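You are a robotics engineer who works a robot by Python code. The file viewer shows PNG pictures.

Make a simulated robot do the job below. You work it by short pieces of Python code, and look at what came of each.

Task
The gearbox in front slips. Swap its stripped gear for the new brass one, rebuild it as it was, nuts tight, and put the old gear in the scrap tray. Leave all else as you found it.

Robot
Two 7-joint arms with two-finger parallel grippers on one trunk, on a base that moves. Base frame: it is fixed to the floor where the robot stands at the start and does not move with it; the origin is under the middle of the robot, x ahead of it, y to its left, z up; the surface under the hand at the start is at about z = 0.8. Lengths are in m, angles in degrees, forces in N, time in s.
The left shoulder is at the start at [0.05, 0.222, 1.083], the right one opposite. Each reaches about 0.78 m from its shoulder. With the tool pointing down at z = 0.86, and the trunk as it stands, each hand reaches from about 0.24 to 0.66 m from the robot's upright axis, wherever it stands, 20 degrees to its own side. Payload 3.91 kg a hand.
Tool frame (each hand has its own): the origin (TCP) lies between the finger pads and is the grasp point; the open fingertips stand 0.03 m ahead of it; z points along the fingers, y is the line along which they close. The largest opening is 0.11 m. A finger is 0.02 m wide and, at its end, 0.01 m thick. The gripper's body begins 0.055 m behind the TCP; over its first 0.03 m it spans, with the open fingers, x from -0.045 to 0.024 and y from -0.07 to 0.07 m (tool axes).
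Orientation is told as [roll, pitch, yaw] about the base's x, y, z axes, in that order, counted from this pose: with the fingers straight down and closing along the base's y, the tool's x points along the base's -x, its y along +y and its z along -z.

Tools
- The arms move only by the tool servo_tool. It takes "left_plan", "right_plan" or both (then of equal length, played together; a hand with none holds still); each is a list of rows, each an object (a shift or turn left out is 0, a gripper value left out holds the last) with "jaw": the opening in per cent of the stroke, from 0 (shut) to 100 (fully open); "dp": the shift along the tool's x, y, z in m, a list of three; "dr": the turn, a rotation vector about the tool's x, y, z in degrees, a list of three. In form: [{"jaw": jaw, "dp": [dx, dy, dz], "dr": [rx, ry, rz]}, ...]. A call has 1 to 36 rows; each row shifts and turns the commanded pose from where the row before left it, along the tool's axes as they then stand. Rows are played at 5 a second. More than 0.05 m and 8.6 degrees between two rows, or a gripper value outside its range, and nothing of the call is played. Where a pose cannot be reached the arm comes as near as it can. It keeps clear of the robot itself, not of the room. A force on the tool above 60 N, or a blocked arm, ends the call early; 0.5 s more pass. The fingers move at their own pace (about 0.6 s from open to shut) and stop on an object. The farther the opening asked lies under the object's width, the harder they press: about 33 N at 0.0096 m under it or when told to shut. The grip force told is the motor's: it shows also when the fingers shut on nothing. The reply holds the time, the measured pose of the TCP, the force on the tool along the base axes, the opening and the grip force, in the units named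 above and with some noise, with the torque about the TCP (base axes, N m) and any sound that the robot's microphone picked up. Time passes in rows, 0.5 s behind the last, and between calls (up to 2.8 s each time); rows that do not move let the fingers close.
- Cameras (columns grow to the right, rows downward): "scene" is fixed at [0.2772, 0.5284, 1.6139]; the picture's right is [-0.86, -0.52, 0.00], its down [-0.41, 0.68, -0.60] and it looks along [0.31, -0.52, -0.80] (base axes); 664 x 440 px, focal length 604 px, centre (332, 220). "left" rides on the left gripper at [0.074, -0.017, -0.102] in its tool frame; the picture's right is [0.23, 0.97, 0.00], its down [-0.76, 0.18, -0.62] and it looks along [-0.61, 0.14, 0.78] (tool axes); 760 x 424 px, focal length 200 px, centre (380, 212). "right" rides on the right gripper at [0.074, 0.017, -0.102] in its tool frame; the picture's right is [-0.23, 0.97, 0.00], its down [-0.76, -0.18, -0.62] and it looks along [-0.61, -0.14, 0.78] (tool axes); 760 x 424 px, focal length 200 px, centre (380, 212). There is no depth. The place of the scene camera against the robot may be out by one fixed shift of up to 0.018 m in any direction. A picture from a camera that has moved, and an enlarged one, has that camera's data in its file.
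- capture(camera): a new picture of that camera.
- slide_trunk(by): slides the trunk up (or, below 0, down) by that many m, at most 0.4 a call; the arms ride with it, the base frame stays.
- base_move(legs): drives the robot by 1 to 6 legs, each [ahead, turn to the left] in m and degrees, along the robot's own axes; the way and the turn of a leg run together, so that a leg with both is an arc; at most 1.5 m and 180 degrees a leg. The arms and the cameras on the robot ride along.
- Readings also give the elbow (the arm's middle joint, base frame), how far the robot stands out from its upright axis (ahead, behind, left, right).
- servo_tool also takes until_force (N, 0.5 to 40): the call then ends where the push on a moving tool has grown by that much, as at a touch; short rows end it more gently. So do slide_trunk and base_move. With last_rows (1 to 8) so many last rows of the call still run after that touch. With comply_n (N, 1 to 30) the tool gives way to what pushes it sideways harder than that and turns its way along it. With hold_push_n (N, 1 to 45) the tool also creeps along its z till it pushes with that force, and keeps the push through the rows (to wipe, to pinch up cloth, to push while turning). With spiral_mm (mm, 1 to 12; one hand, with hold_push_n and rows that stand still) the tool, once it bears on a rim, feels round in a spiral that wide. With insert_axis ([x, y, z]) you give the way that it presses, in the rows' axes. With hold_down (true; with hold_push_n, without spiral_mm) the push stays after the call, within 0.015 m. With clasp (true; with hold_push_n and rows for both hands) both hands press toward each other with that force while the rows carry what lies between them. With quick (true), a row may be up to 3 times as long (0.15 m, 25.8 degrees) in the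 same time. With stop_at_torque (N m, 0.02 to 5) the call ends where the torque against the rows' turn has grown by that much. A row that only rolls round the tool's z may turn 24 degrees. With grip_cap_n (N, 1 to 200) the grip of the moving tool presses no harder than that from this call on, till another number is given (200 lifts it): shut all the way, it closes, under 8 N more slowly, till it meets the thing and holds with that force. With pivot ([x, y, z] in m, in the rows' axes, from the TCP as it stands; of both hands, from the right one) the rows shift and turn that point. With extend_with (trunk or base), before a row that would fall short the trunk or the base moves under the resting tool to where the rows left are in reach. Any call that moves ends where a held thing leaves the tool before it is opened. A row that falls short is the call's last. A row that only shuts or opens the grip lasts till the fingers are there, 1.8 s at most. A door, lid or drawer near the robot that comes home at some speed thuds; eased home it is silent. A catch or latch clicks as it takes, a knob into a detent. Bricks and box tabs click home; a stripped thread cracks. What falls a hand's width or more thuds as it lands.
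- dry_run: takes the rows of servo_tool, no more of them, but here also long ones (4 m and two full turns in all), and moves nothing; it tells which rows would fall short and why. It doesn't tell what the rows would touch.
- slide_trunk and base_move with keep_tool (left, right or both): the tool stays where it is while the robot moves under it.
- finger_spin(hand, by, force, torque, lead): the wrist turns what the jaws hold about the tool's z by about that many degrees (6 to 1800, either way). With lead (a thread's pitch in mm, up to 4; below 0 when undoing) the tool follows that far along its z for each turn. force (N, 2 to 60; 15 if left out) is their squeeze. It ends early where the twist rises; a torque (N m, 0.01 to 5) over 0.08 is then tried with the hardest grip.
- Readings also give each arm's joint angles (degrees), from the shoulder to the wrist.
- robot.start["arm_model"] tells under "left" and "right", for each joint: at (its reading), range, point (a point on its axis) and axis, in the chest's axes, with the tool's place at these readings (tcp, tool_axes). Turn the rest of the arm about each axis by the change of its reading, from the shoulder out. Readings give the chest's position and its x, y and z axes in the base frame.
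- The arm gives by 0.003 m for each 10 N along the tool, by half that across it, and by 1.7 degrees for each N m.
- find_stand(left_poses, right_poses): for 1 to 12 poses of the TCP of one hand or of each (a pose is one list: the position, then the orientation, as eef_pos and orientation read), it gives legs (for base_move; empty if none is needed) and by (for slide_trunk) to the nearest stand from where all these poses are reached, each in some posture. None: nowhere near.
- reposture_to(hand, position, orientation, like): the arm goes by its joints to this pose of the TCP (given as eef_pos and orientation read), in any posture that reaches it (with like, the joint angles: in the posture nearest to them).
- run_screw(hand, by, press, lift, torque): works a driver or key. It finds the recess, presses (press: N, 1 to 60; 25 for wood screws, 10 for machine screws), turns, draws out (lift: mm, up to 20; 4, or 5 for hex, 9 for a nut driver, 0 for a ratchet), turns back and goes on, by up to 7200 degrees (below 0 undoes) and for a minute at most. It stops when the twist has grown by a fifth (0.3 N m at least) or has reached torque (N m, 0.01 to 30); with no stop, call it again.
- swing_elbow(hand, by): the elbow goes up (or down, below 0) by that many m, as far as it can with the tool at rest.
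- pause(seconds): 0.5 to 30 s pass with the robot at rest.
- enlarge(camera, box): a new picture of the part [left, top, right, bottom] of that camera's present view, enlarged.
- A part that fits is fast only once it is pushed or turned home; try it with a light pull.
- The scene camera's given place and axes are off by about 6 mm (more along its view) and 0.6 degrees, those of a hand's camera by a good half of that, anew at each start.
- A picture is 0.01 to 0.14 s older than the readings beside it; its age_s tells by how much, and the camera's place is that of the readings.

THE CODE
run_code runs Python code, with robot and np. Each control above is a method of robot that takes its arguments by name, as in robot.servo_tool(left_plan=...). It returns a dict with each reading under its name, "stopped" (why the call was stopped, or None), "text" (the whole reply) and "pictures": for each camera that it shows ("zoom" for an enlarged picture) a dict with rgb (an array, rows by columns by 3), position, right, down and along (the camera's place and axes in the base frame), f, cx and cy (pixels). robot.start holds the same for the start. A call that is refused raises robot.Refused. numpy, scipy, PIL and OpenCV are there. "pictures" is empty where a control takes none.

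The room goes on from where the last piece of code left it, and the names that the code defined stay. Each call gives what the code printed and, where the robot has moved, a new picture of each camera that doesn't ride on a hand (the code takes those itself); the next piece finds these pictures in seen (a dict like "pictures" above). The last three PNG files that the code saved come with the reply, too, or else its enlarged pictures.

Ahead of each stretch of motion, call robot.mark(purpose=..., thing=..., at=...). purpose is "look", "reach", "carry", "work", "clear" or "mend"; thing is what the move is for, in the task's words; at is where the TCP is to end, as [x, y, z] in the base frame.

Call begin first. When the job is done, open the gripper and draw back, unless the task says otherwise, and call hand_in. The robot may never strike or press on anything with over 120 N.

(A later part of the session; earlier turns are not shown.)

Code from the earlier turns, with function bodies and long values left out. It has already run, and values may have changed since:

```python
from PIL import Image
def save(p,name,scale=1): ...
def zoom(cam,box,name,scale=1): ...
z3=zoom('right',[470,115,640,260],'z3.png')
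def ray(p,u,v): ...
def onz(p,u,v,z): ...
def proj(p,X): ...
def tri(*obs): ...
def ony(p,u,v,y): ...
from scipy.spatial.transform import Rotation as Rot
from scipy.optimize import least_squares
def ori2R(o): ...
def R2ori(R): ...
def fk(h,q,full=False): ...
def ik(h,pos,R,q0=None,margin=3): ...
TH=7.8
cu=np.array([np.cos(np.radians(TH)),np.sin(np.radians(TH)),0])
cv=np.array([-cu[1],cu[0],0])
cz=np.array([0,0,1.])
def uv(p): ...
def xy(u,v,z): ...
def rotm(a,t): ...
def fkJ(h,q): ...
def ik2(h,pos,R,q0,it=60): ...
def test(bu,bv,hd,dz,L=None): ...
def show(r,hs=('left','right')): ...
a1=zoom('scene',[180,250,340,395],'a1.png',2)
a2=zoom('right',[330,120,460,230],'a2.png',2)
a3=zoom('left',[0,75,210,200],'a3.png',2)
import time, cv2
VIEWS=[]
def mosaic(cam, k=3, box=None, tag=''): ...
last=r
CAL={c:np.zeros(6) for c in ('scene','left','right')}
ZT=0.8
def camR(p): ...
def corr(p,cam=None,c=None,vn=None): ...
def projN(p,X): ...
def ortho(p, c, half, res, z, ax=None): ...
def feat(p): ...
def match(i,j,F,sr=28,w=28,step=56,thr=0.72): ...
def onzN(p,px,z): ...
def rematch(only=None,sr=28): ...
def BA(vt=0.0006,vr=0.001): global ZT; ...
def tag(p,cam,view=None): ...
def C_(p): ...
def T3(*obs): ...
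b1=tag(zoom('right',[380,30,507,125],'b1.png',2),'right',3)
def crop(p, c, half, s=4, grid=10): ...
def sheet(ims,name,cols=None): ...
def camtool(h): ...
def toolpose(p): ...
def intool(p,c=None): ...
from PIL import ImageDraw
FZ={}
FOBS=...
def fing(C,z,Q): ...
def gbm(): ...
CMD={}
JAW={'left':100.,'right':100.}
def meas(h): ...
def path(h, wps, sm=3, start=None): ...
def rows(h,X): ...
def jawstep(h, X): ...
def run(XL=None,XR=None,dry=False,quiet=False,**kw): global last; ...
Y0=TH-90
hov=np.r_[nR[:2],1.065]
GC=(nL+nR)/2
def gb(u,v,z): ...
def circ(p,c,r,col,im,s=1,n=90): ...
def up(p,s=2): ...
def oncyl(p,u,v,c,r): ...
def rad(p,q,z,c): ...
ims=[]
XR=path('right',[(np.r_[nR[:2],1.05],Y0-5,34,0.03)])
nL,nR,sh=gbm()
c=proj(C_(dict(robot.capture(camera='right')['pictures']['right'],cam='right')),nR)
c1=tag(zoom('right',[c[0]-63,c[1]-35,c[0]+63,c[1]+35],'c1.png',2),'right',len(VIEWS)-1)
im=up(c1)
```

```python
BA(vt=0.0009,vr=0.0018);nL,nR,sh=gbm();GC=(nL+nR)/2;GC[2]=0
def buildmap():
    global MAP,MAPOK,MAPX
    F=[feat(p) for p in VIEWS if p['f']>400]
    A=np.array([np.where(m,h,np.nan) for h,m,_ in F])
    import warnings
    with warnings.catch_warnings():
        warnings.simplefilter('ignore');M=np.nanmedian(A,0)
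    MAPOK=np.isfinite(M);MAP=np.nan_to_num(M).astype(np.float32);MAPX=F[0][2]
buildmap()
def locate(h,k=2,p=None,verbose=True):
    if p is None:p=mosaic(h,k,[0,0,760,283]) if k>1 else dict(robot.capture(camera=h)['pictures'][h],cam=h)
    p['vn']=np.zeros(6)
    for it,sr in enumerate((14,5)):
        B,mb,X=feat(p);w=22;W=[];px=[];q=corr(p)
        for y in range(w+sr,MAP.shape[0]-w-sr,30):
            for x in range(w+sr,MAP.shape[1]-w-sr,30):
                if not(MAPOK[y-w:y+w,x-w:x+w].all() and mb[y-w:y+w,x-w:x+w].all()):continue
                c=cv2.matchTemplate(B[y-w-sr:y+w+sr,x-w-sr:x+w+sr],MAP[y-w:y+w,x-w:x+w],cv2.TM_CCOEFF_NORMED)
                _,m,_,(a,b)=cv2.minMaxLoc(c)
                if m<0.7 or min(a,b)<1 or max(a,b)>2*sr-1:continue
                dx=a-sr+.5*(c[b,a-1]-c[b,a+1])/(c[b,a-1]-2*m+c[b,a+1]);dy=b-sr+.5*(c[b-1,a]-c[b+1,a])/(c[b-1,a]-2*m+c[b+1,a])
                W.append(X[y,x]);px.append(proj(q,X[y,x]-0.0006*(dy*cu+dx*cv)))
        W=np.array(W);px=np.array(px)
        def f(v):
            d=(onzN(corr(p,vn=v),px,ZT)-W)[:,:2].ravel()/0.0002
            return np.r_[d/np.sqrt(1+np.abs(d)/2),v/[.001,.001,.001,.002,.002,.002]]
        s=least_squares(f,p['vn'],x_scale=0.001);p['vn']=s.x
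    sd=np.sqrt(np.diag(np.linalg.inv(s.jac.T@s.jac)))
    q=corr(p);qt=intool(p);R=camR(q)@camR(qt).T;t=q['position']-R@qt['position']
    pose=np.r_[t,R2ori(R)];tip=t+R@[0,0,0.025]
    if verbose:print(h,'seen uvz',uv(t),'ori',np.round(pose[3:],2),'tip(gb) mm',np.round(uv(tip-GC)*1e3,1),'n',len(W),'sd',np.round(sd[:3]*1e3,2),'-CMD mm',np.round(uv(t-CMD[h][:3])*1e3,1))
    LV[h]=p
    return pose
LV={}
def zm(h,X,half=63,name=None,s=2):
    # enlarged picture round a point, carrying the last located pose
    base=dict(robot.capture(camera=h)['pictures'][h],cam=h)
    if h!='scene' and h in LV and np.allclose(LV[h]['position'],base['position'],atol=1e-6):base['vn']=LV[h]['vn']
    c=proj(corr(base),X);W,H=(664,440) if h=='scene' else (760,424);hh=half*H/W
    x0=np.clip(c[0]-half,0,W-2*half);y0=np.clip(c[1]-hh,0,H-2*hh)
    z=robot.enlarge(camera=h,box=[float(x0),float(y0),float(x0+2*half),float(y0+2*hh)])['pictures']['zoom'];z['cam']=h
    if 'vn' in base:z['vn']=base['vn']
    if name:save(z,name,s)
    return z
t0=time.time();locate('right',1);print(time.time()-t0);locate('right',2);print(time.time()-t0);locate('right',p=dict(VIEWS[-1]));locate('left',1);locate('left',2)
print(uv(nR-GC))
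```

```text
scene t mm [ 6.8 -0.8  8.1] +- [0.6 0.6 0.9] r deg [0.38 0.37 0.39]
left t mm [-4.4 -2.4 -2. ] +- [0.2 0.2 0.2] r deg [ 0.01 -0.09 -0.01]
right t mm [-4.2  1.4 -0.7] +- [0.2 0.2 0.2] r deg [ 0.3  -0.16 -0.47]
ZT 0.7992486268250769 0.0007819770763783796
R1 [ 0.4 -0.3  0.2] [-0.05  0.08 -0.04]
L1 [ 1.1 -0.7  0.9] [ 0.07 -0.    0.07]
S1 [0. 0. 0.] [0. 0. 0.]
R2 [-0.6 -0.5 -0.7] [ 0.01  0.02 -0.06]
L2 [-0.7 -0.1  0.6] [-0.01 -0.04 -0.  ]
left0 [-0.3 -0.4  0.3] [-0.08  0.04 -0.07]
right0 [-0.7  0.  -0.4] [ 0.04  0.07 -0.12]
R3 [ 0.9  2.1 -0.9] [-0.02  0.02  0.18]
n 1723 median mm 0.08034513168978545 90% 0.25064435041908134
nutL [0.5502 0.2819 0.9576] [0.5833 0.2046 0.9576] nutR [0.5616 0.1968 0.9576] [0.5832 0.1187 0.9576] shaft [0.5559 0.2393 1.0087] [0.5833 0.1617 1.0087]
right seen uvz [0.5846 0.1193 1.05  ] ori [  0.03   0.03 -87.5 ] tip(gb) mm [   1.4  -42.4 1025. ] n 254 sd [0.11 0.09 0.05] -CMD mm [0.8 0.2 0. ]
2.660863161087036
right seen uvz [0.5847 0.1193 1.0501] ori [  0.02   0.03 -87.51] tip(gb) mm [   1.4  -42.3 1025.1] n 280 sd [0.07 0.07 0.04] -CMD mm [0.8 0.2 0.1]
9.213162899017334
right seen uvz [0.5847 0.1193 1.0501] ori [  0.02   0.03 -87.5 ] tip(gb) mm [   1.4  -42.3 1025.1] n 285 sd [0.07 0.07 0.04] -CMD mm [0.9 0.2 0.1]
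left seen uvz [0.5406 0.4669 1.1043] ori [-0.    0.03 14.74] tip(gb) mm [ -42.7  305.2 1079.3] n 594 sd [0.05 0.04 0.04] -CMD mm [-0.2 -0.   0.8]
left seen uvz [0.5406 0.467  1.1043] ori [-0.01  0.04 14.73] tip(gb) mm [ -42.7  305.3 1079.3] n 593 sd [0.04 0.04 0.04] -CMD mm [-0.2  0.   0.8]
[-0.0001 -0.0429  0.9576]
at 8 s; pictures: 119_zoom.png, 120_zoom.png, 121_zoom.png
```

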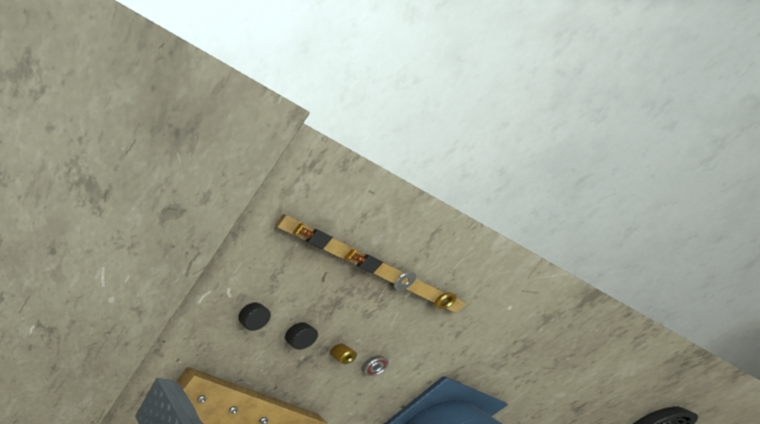

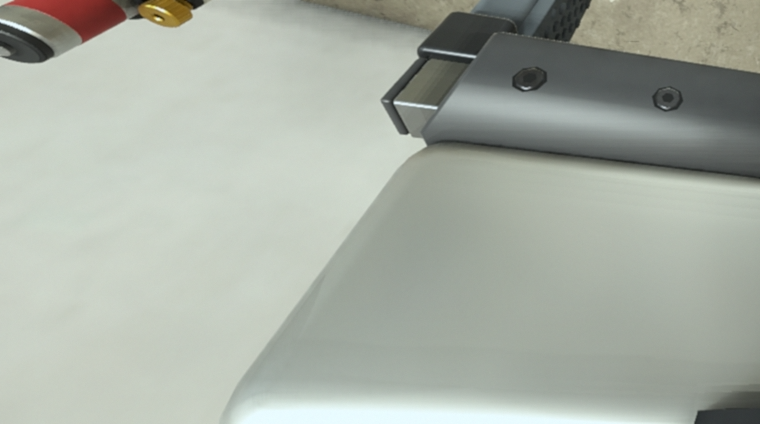

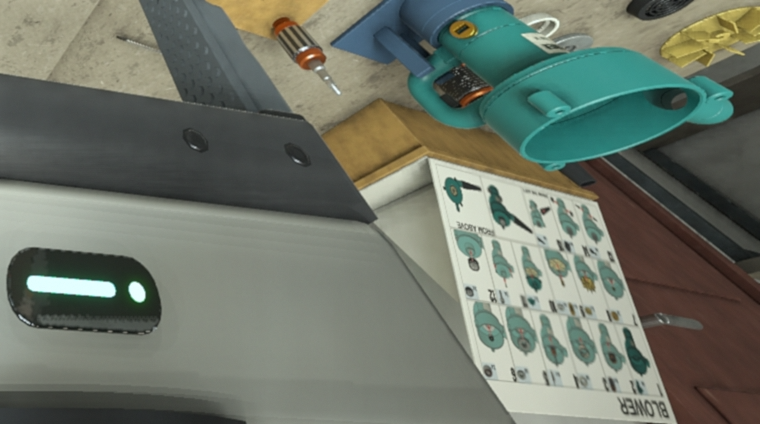

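```python
def sync(h,k=1):
    CMD[h]=locate(h,k);return CMD[h]
sync('right')
ZN=0.9785
robot.mark(purpose='reach',thing='right nut',at=[float(nR[0]),float(nR[1]),ZN])
run(XR=path('right',[(np.r_[nR[:2],1.0],Y0-5,None,0.025),(np.r_[nR[:2],ZN],None,None,0.012)],sm=2))
sync('right')
zm('scene',nR,45,'s.png');zm('right',nR,100,'r.png');
```

```text
right seen uvz [0.5846 0.1193 1.05  ] ori [  0.02   0.03 -87.5 ] tip(gb) mm [   1.4  -42.3 1025. ] n 260 sd [0.1  0.09 0.05] -CMD mm [0.8 0.2 0. ]
right uvz [0.5825 0.1195 0.9778] ori [  0.09   0.08 -86.86] err mm [-0.6  0.7 -0.7] F [0.2, -0.3, -0.9] T [0.0, 0.01, -0.01] gap 0.0375 0.1 q [109.4, 7.5, -102.2, 97.7, -71.9, 78.6, 8.0]
5 rows None ['time_s: 9.2', "right joints allow a turn about the tool's z of: [210.0, -180.0]"]
right seen uvz [0.5832 0.1192 0.978 ] ori [  0.06   0.02 -87.04] tip(gb) mm [  0.  -42.5 953. ] n 197 sd [0.06 0.07 0.04] -CMD mm [ 0.1  0.4 -0.5]
at 9 s; pictures: scene, s.png, r.png
```

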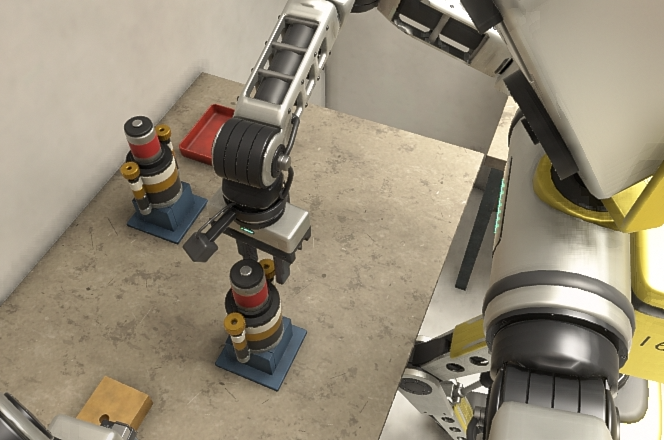

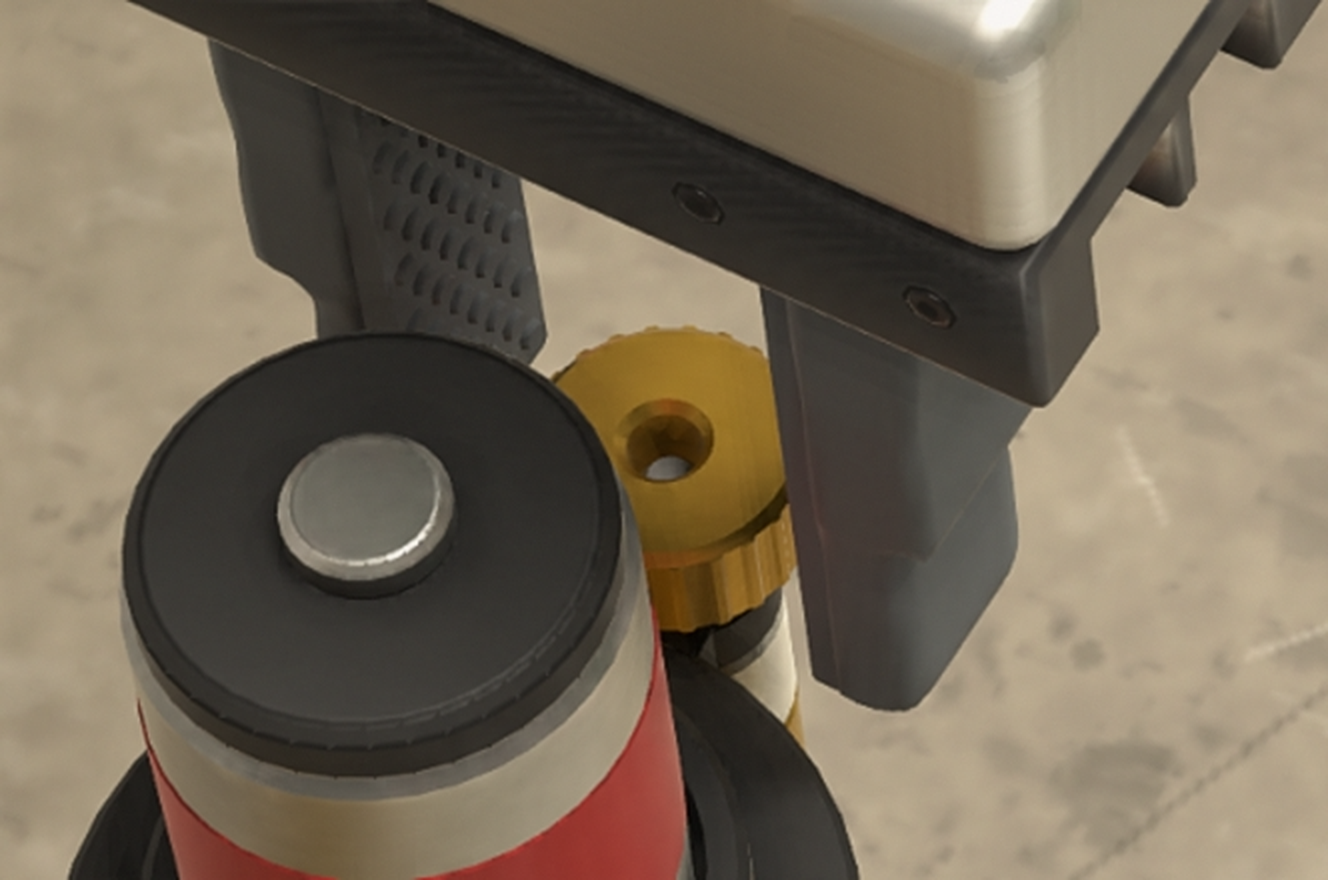

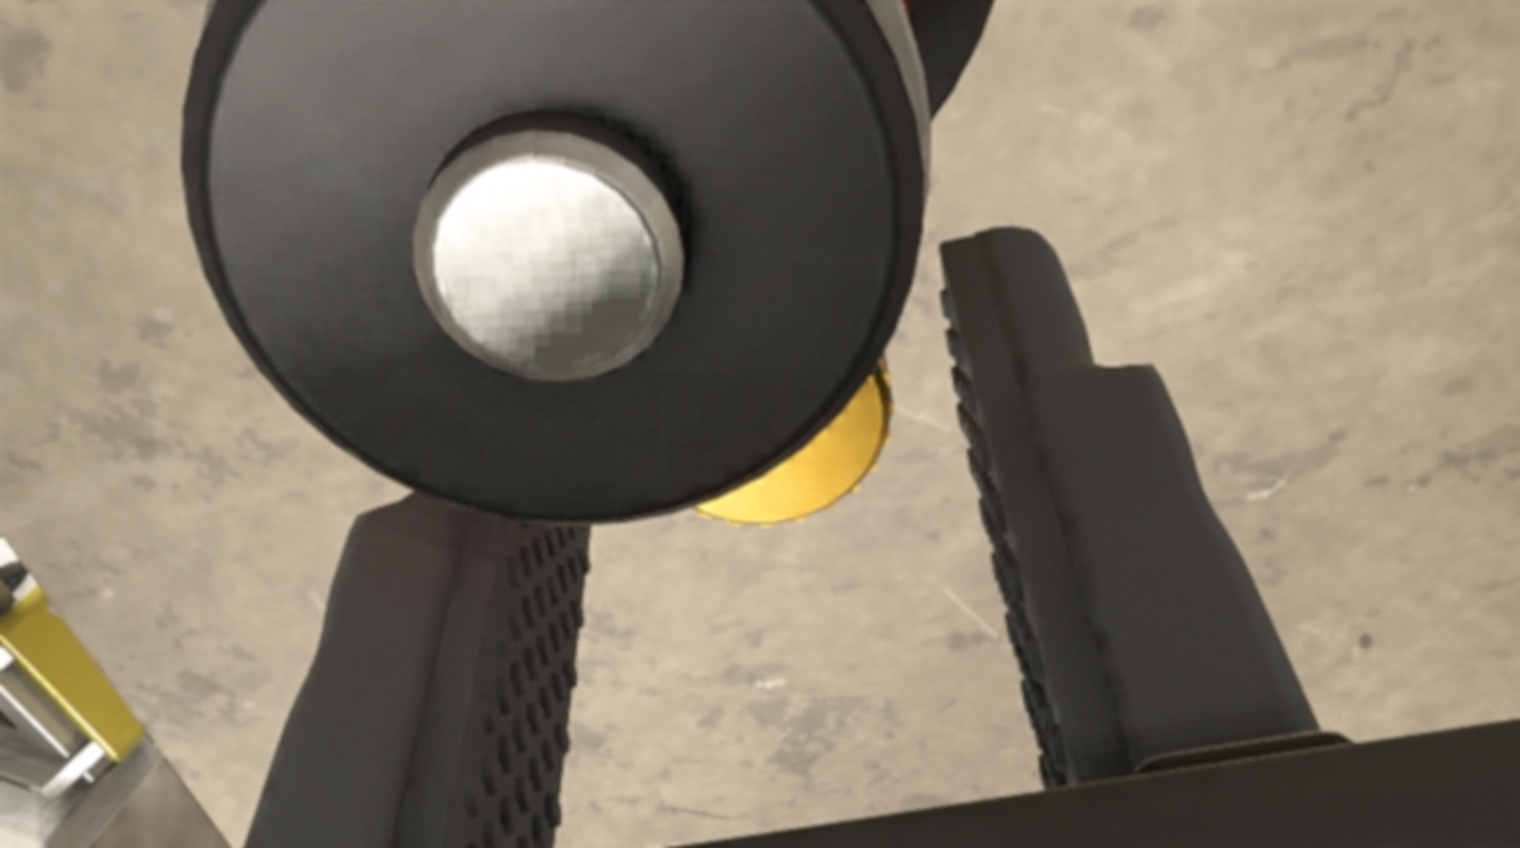

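```python
sN0=zm('scene',nR,45)
robot.mark(purpose='work',thing='right nut',at=[float(nR[0]),float(nR[1]),ZN])
r=robot.finger_spin(hand='right',by=-32,force=25,torque=0.8,lead=-0.8);print(r['text'])
sync('right')
zm('scene',nR,45,'s.png');
```

```text
time_s: 13.8
left_eef_pos: [0.4731, 0.5379, 1.1045]
left_orientation: [-0.1, 0.0, 14.8]
left_force: [0.5, -0.2, -0.3]
left_mean force: [0.13, 0.4, 0.16]
left_torque: [-0.01, 0.0, 0.01]
left_finger_gap: 0.1099
left_finger_force: 0.2
left_joint angles: [-12.1, 117.4, 24.9, 101.9, 118.6, -94.5, 22.1]
left_elbow: [0.1868, 0.557, 1.2622]
right_eef_pos: [0.5629, 0.1958, 0.9784]
right_orientation: [0.1, -0.1, -55.1]
right_force: [0.0, -0.5, -0.3]
right_mean force: [0.31, 0.02, 0.38]
right_torque: [0.03, 0.0, 0.04]
right_finger_gap: 0.0379
right_finger_force: 0.2
right_joint angles: [103.5, 8.5, -96.0, 97.7, -77.4, 84.4, -22.4]
right_elbow: [0.6085, -0.0875, 1.1937]
trunk travel left (down, up): [-0.365, 0.117]
robot x, y, heading: [0.2123, 0.0651, 14.7]
stands out: [0.431, 0.293, 0.553, 0.296]
chest position: [0.214, 0.064, 1.1236]
chest axes: [[0.967, 0.2549, 0.0], [-0.2549, 0.967, 0.0], [0.0, 0.0, 1.0]]
fingers rolled: -32.0
strokes: 1
right seen uvz [0.5832 0.119  0.9786] ori [  0.08   0.02 -55.04] tip(gb) mm [  0.  -42.7 953.6] n 293 sd [0.06 0.06 0.04] -CMD mm [ 0.  -0.2  0.6]
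at 14 s; pictures: scene, s.png
```

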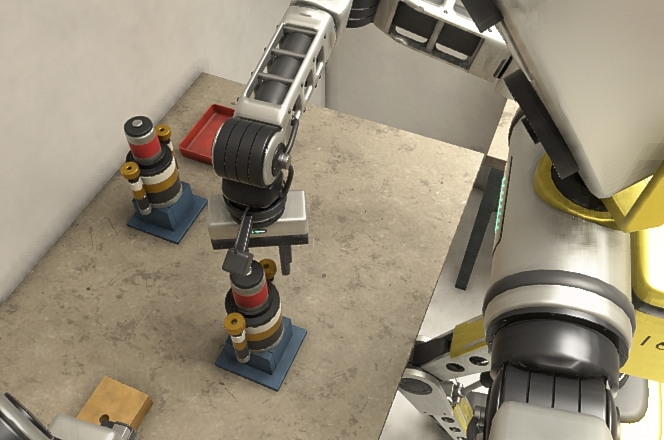

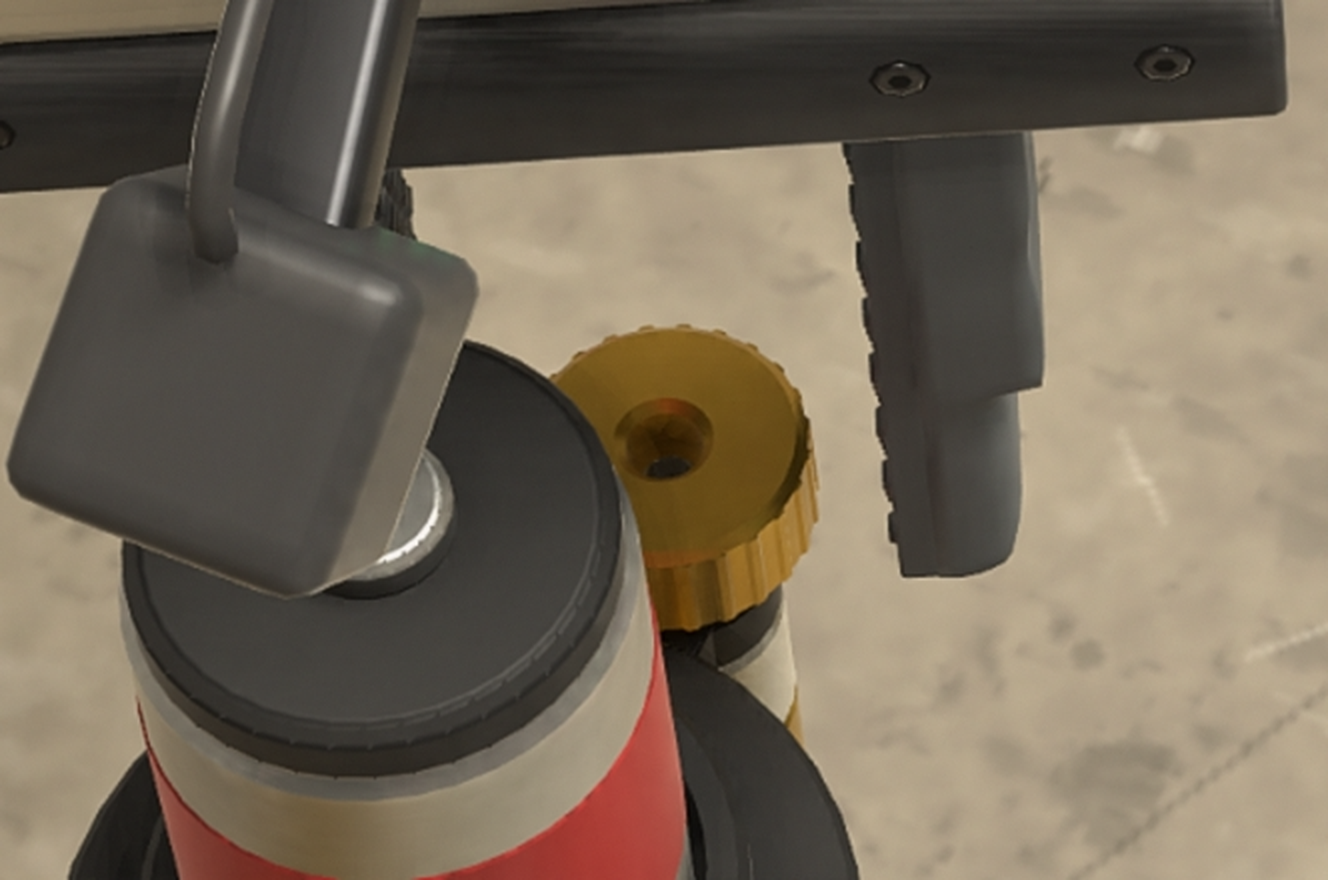

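```python
def rawrun(h,R_,**kw):
    global last
    r=robot.servo_tool(**{h+'_plan':R_},**kw);last=r
    for x in R_:
        if 'jaw' in x:JAW[h]=x['jaw']
    extra=[l for l in r['text'].split('\n') if not l.startswith(('left_','right_','trunk travel','robot x','stands out','chest ')) and 'joints allow' not in l]
    print(h,len(R_),'rows',r['stopped'],'F',r[h+'_force'],'mean',r.get(h+'_mean force'),'T',r[h+'_torque'],'gap',r[h+'_finger_gap'],r[h+'_finger_force'],'ori',r[h+'_orientation'],extra)
    return r
def roll(dyaw):
    n=int(np.ceil(abs(dyaw)/23.9));return [{'dr':[0,0,float(-dyaw/n)]} for _ in range(n)]
JO,JC=31.,18.5
def undo(h,n=4,pull=0.001,amp=35,yc=None):
    yc=Y0 if yc is None else yc
    y=CMD[h][5];R_=[]
    for k in range(n):
        if k or JAW[h]<JO-1:R_.append({'jaw':JO})
        R_+=roll(yc-amp-y)+[{'jaw':JC}]+roll(2*amp);y=yc+amp
    if pull:R_+=[{'dp':[0,0,-pull]},{},{}]
    r=rawrun(h,R_);sync(h);return r
def nuttop(p,c,z0,rr=0.0118):
    # height of the nut's top from its countersunk bore in the scene picture is read by eye; this draws rings for it
    im=up(p);circ(corr(p),np.r_[c[:2],z0],rr,'lime',im,2,48);circ(corr(p),np.r_[c[:2],z0],0.0043,'lime',im,2,24);return im
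JAW['right']=34.
robot.mark(purpose='work',thing='right nut',at=[float(nR[0]),float(nR[1]),ZN+0.001])
undo('right')
sN1=zm('scene',nR,45);nuttop(sN1,nR,0.9576).save('s.png');zm('right',nR,63,'r.png');
```

```text
right 34 rows None F [-1.1, 3.0, -2.7] mean [-1.01, 3.36, -2.74] T [0.05, -0.02, 0.0] gap 0.024 12.9 ori [0.2, 0.0, -47.0] ['time_s: 24.1']
right seen uvz [0.5832 0.119  0.9785] ori [  0.18   0.15 -46.91] tip(gb) mm [ -0.1 -42.5 953.5] n 315 sd [0.06 0.05 0.04] -CMD mm [-0.1  0.1 -0.1]
at 24 s; pictures: scene, s.png, r.png
```

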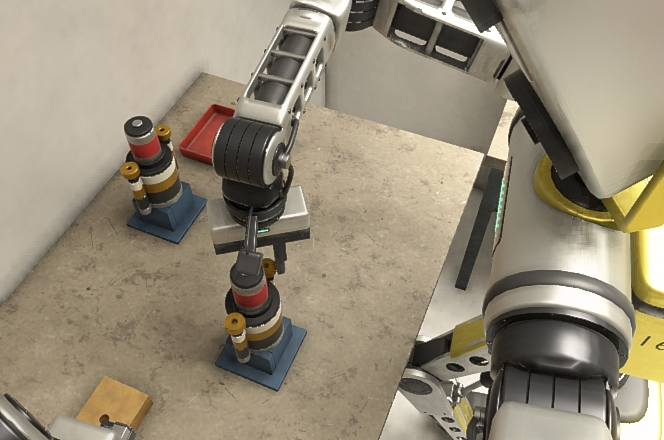

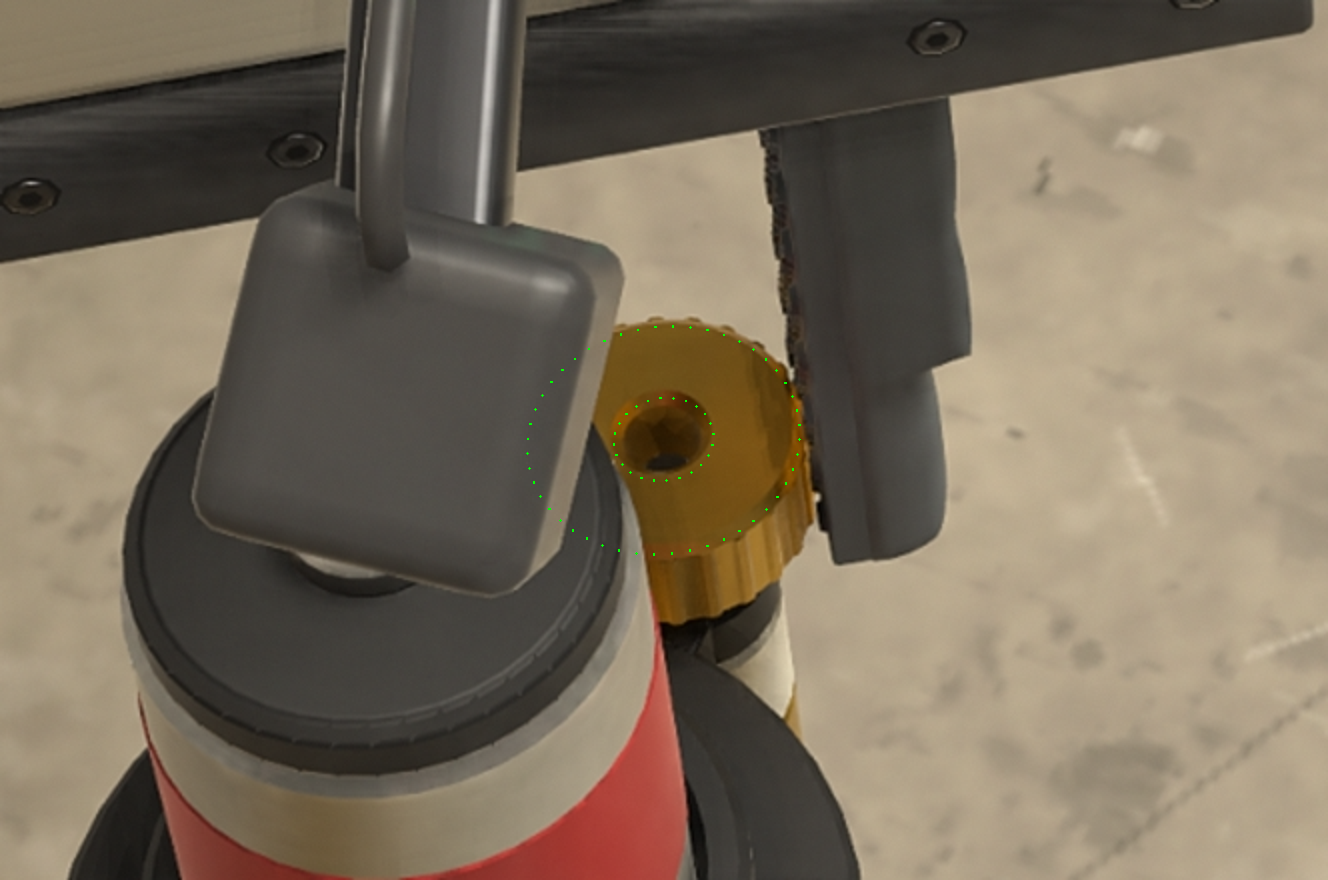

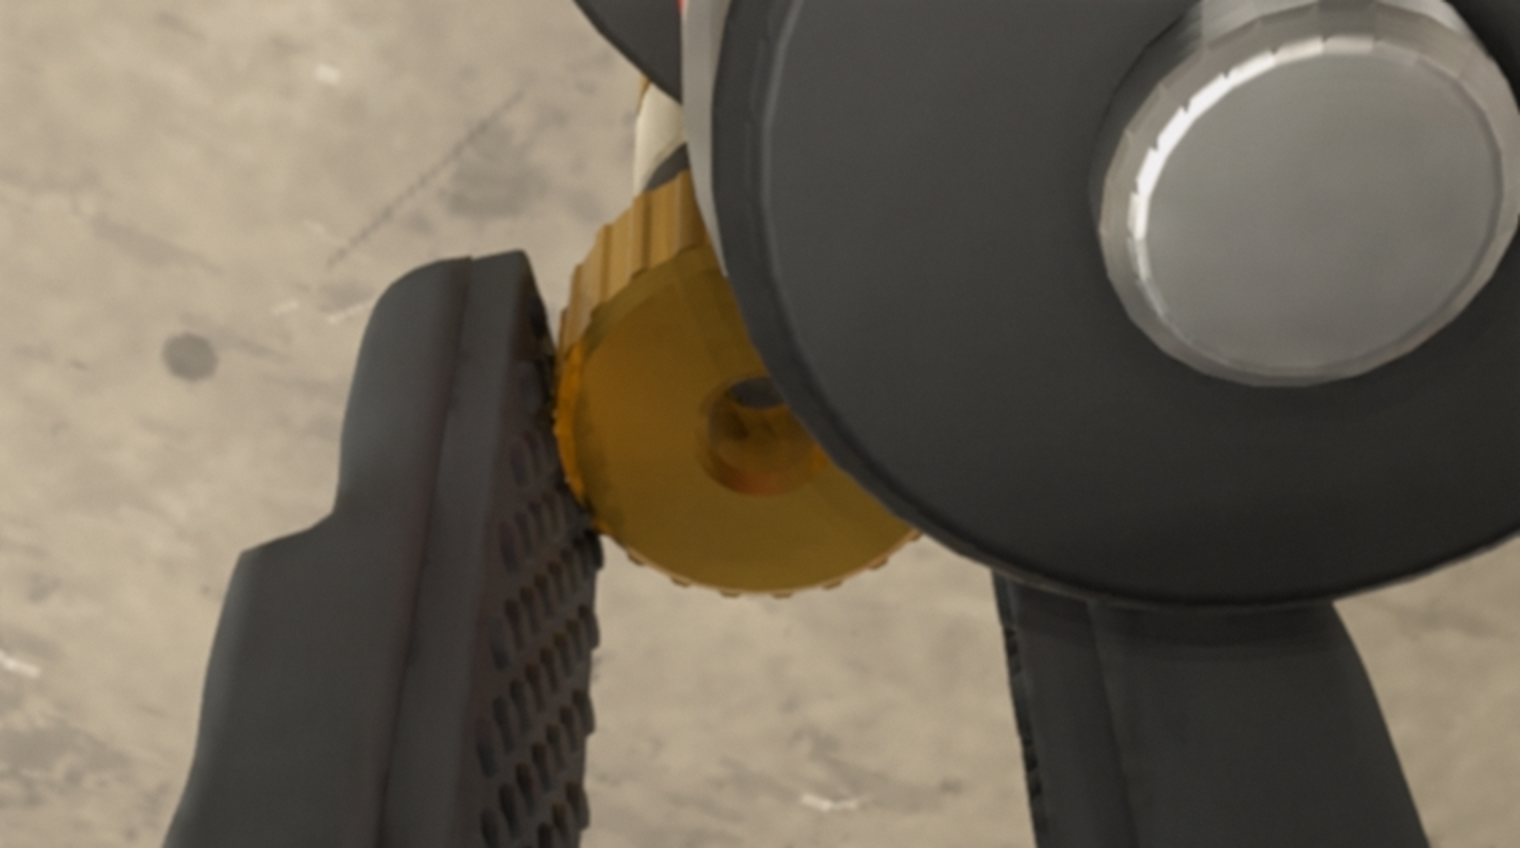

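```python
def shift(pa,pb,box,sr=12):
    A=cv2.cvtColor(np.asarray(pa['rgb']),cv2.COLOR_RGB2GRAY).astype(np.float32);B=cv2.cvtColor(np.asarray(pb['rgb']),cv2.COLOR_RGB2GRAY).astype(np.float32)
    x0,y0,x1,y1=box;c=cv2.matchTemplate(B[y0-sr:y1+sr,x0-sr:x1+sr],A[y0:y1,x0:x1],cv2.TM_CCOEFF_NORMED)
    _,m,_,(a,b)=cv2.minMaxLoc(c)
    if min(a,b)<1 or max(a,b)>2*sr-1:return a-sr,b-sr,m
    return np.round([a-sr+.5*(c[b,a-1]-c[b,a+1])/(c[b,a-1]-2*m+c[b,a+1]),b-sr+.5*(c[b-1,a]-c[b+1,a])/(c[b-1,a]-2*m+c[b+1,a]),m],2)
print('motor',shift(sN0,sN1,(50,330,200,420)),'flange',shift(sN0,sN1,(360,350,440,425)),'bore',shift(sN0,sN1,(310,192,362,245)),'table',shift(sN0,sN1,(520,200,640,420)))
print('px per mm z',proj(corr(sN0),nR+[0,0,.001])-proj(corr(sN0),nR))
a1b=tag(zoom('scene',[180,250,340,395],'s.png',2),'scene')
print('plate',shift(a1,a1b,(185,310,260,380)),shift(a1,a1b,(350,360,420,427)),'nutL',shift(a1,a1b,(215,195,290,255)),'rings',shift(a1,a1b,(300,220,400,310)))
```

```text
motor [ 0.54 -0.89  0.99] flange [ 0.1  -2.31  0.98] bore [-1.28 -4.28  0.8 ] table [-0.    0.01  0.95]
px per mm z [-0.4919 -3.1603]
plate [0.01 0.05 1.  ] [0.04 0.03 1.  ] nutL [ 1.04 -0.25  0.94] rings [ 0.77 -0.99  0.98]
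at 24 s; pictures: s.png
```

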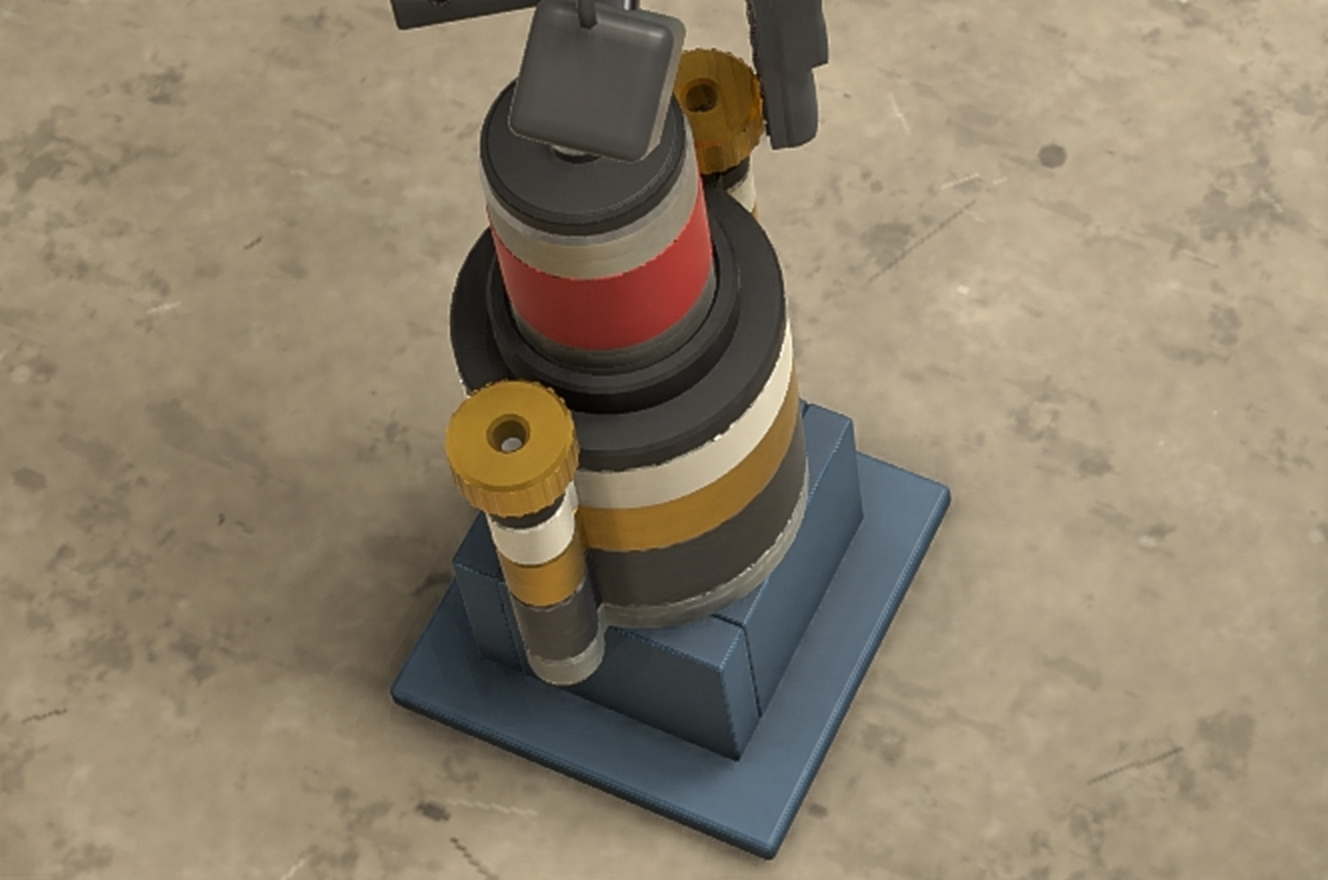

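```python
robot.mark(purpose='work',thing='right nut',at=[float(nR[0]),float(nR[1]),ZN+0.002])
undo('right',pull=0.0008)
sN2=zm('scene',nR,45);nuttop(sN2,nR,0.9576).save('s.png');zm('right',nR,63,'r.png');
print('motor',shift(sN1,sN2,(50,330,200,420)),'flange',shift(sN1,sN2,(360,350,440,425)),'bore',shift(sN1,sN2,(312,188,362,243)))
```

```text
right 35 rows None F [-1.5, 2.3, -3.1] mean [-1.26, 2.33, -2.83] T [-0.01, -0.02, -0.03] gap 0.024 11.5 ori [-0.1, 0.2, -47.4] ['time_s: 34.9']
right seen uvz [0.5834 0.1189 0.9794] ori [ -0.05   0.32 -47.35] tip(gb) mm [  0.  -42.7 954.4] n 312 sd [0.06 0.05 0.04] -CMD mm [ 0.2 -0.1  0.8]
motor [ 0.41 -0.09  0.99] flange [-0.14 -0.52  1.  ] bore [-0.16 -2.07  0.98]
at 35 s; pictures: scene, s.png, r.png
```

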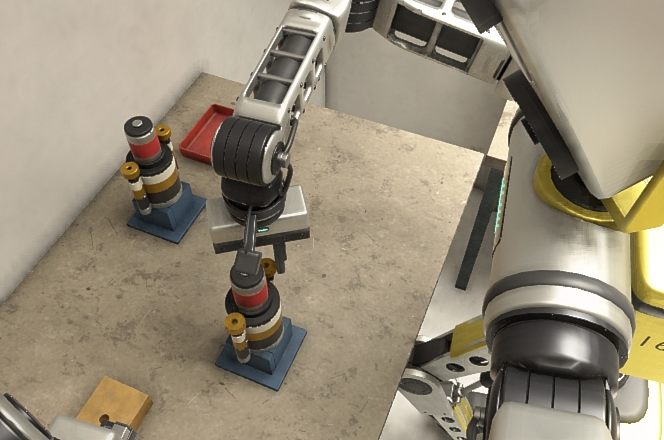

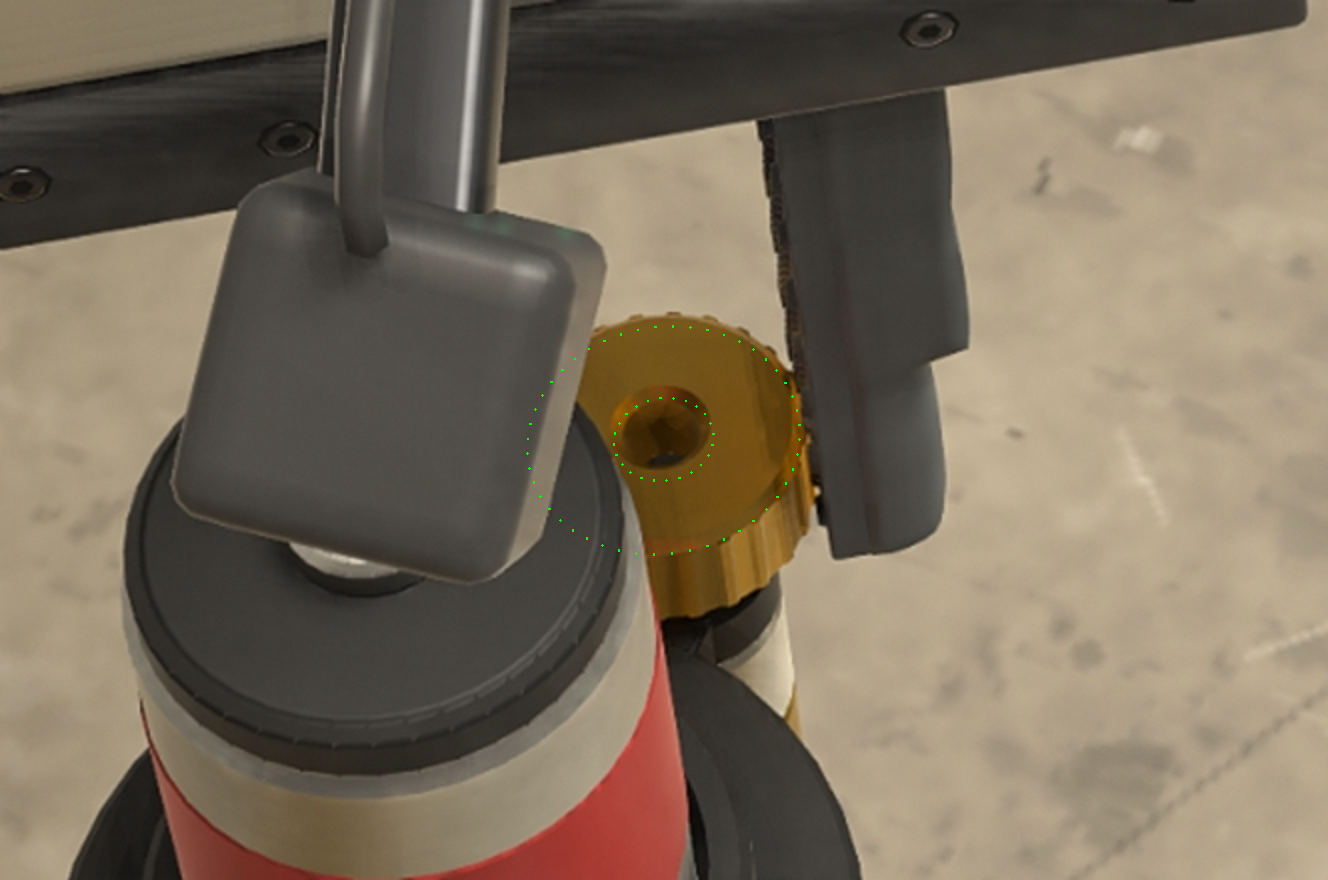

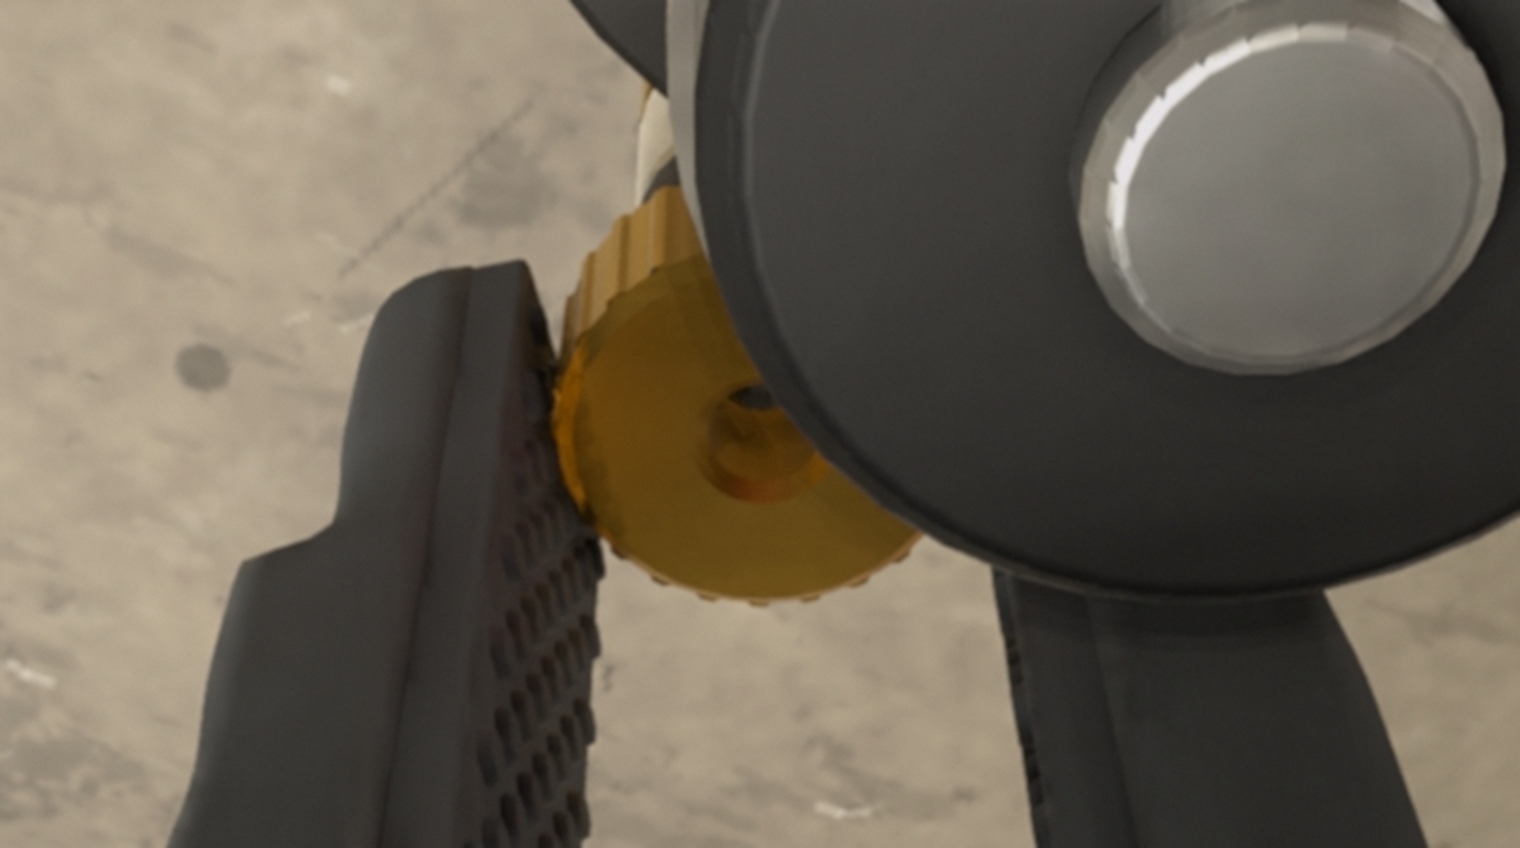

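```python
robot.mark(purpose='work',thing='right nut',at=[float(nR[0]),float(nR[1]),ZN+0.004])
prev=sN2;ncall=2
for k in range(3):
    r=undo('right',pull=0.0007);ncall+=1
    s_=zm('scene',nR,45);print(ncall,'flange',shift(prev,s_,(360,350,440,425)),'bore',shift(prev,s_,(312,180,362,238)));prev=s_
    if r['stopped'] or r['right_mean force'][2]>-1.3:break
nuttop(s_,nR,0.9576).save('s.png');zm('right',nR,63,'r.png');
```

```text
right 35 rows None F [3.3, 0.3, -0.4] mean [2.87, -0.49, 0.01] T [-0.01, -0.04, -0.05] gap 0.0232 11.4 ori [0.1, -0.3, -47.1] ['time_s: 45.3']
right seen uvz [0.5829 0.1187 0.98  ] ori [  0.09  -0.15 -47.06] tip(gb) mm [ -0.3 -43.  955. ] n 320 sd [0.06 0.05 0.04] -CMD mm [-0.5 -0.2  0.6]
3 flange [1.86 1.35 1.  ] bore [ 2.5  -1.45  0.98]
at 45 s; pictures: scene, s.png, r.png
```

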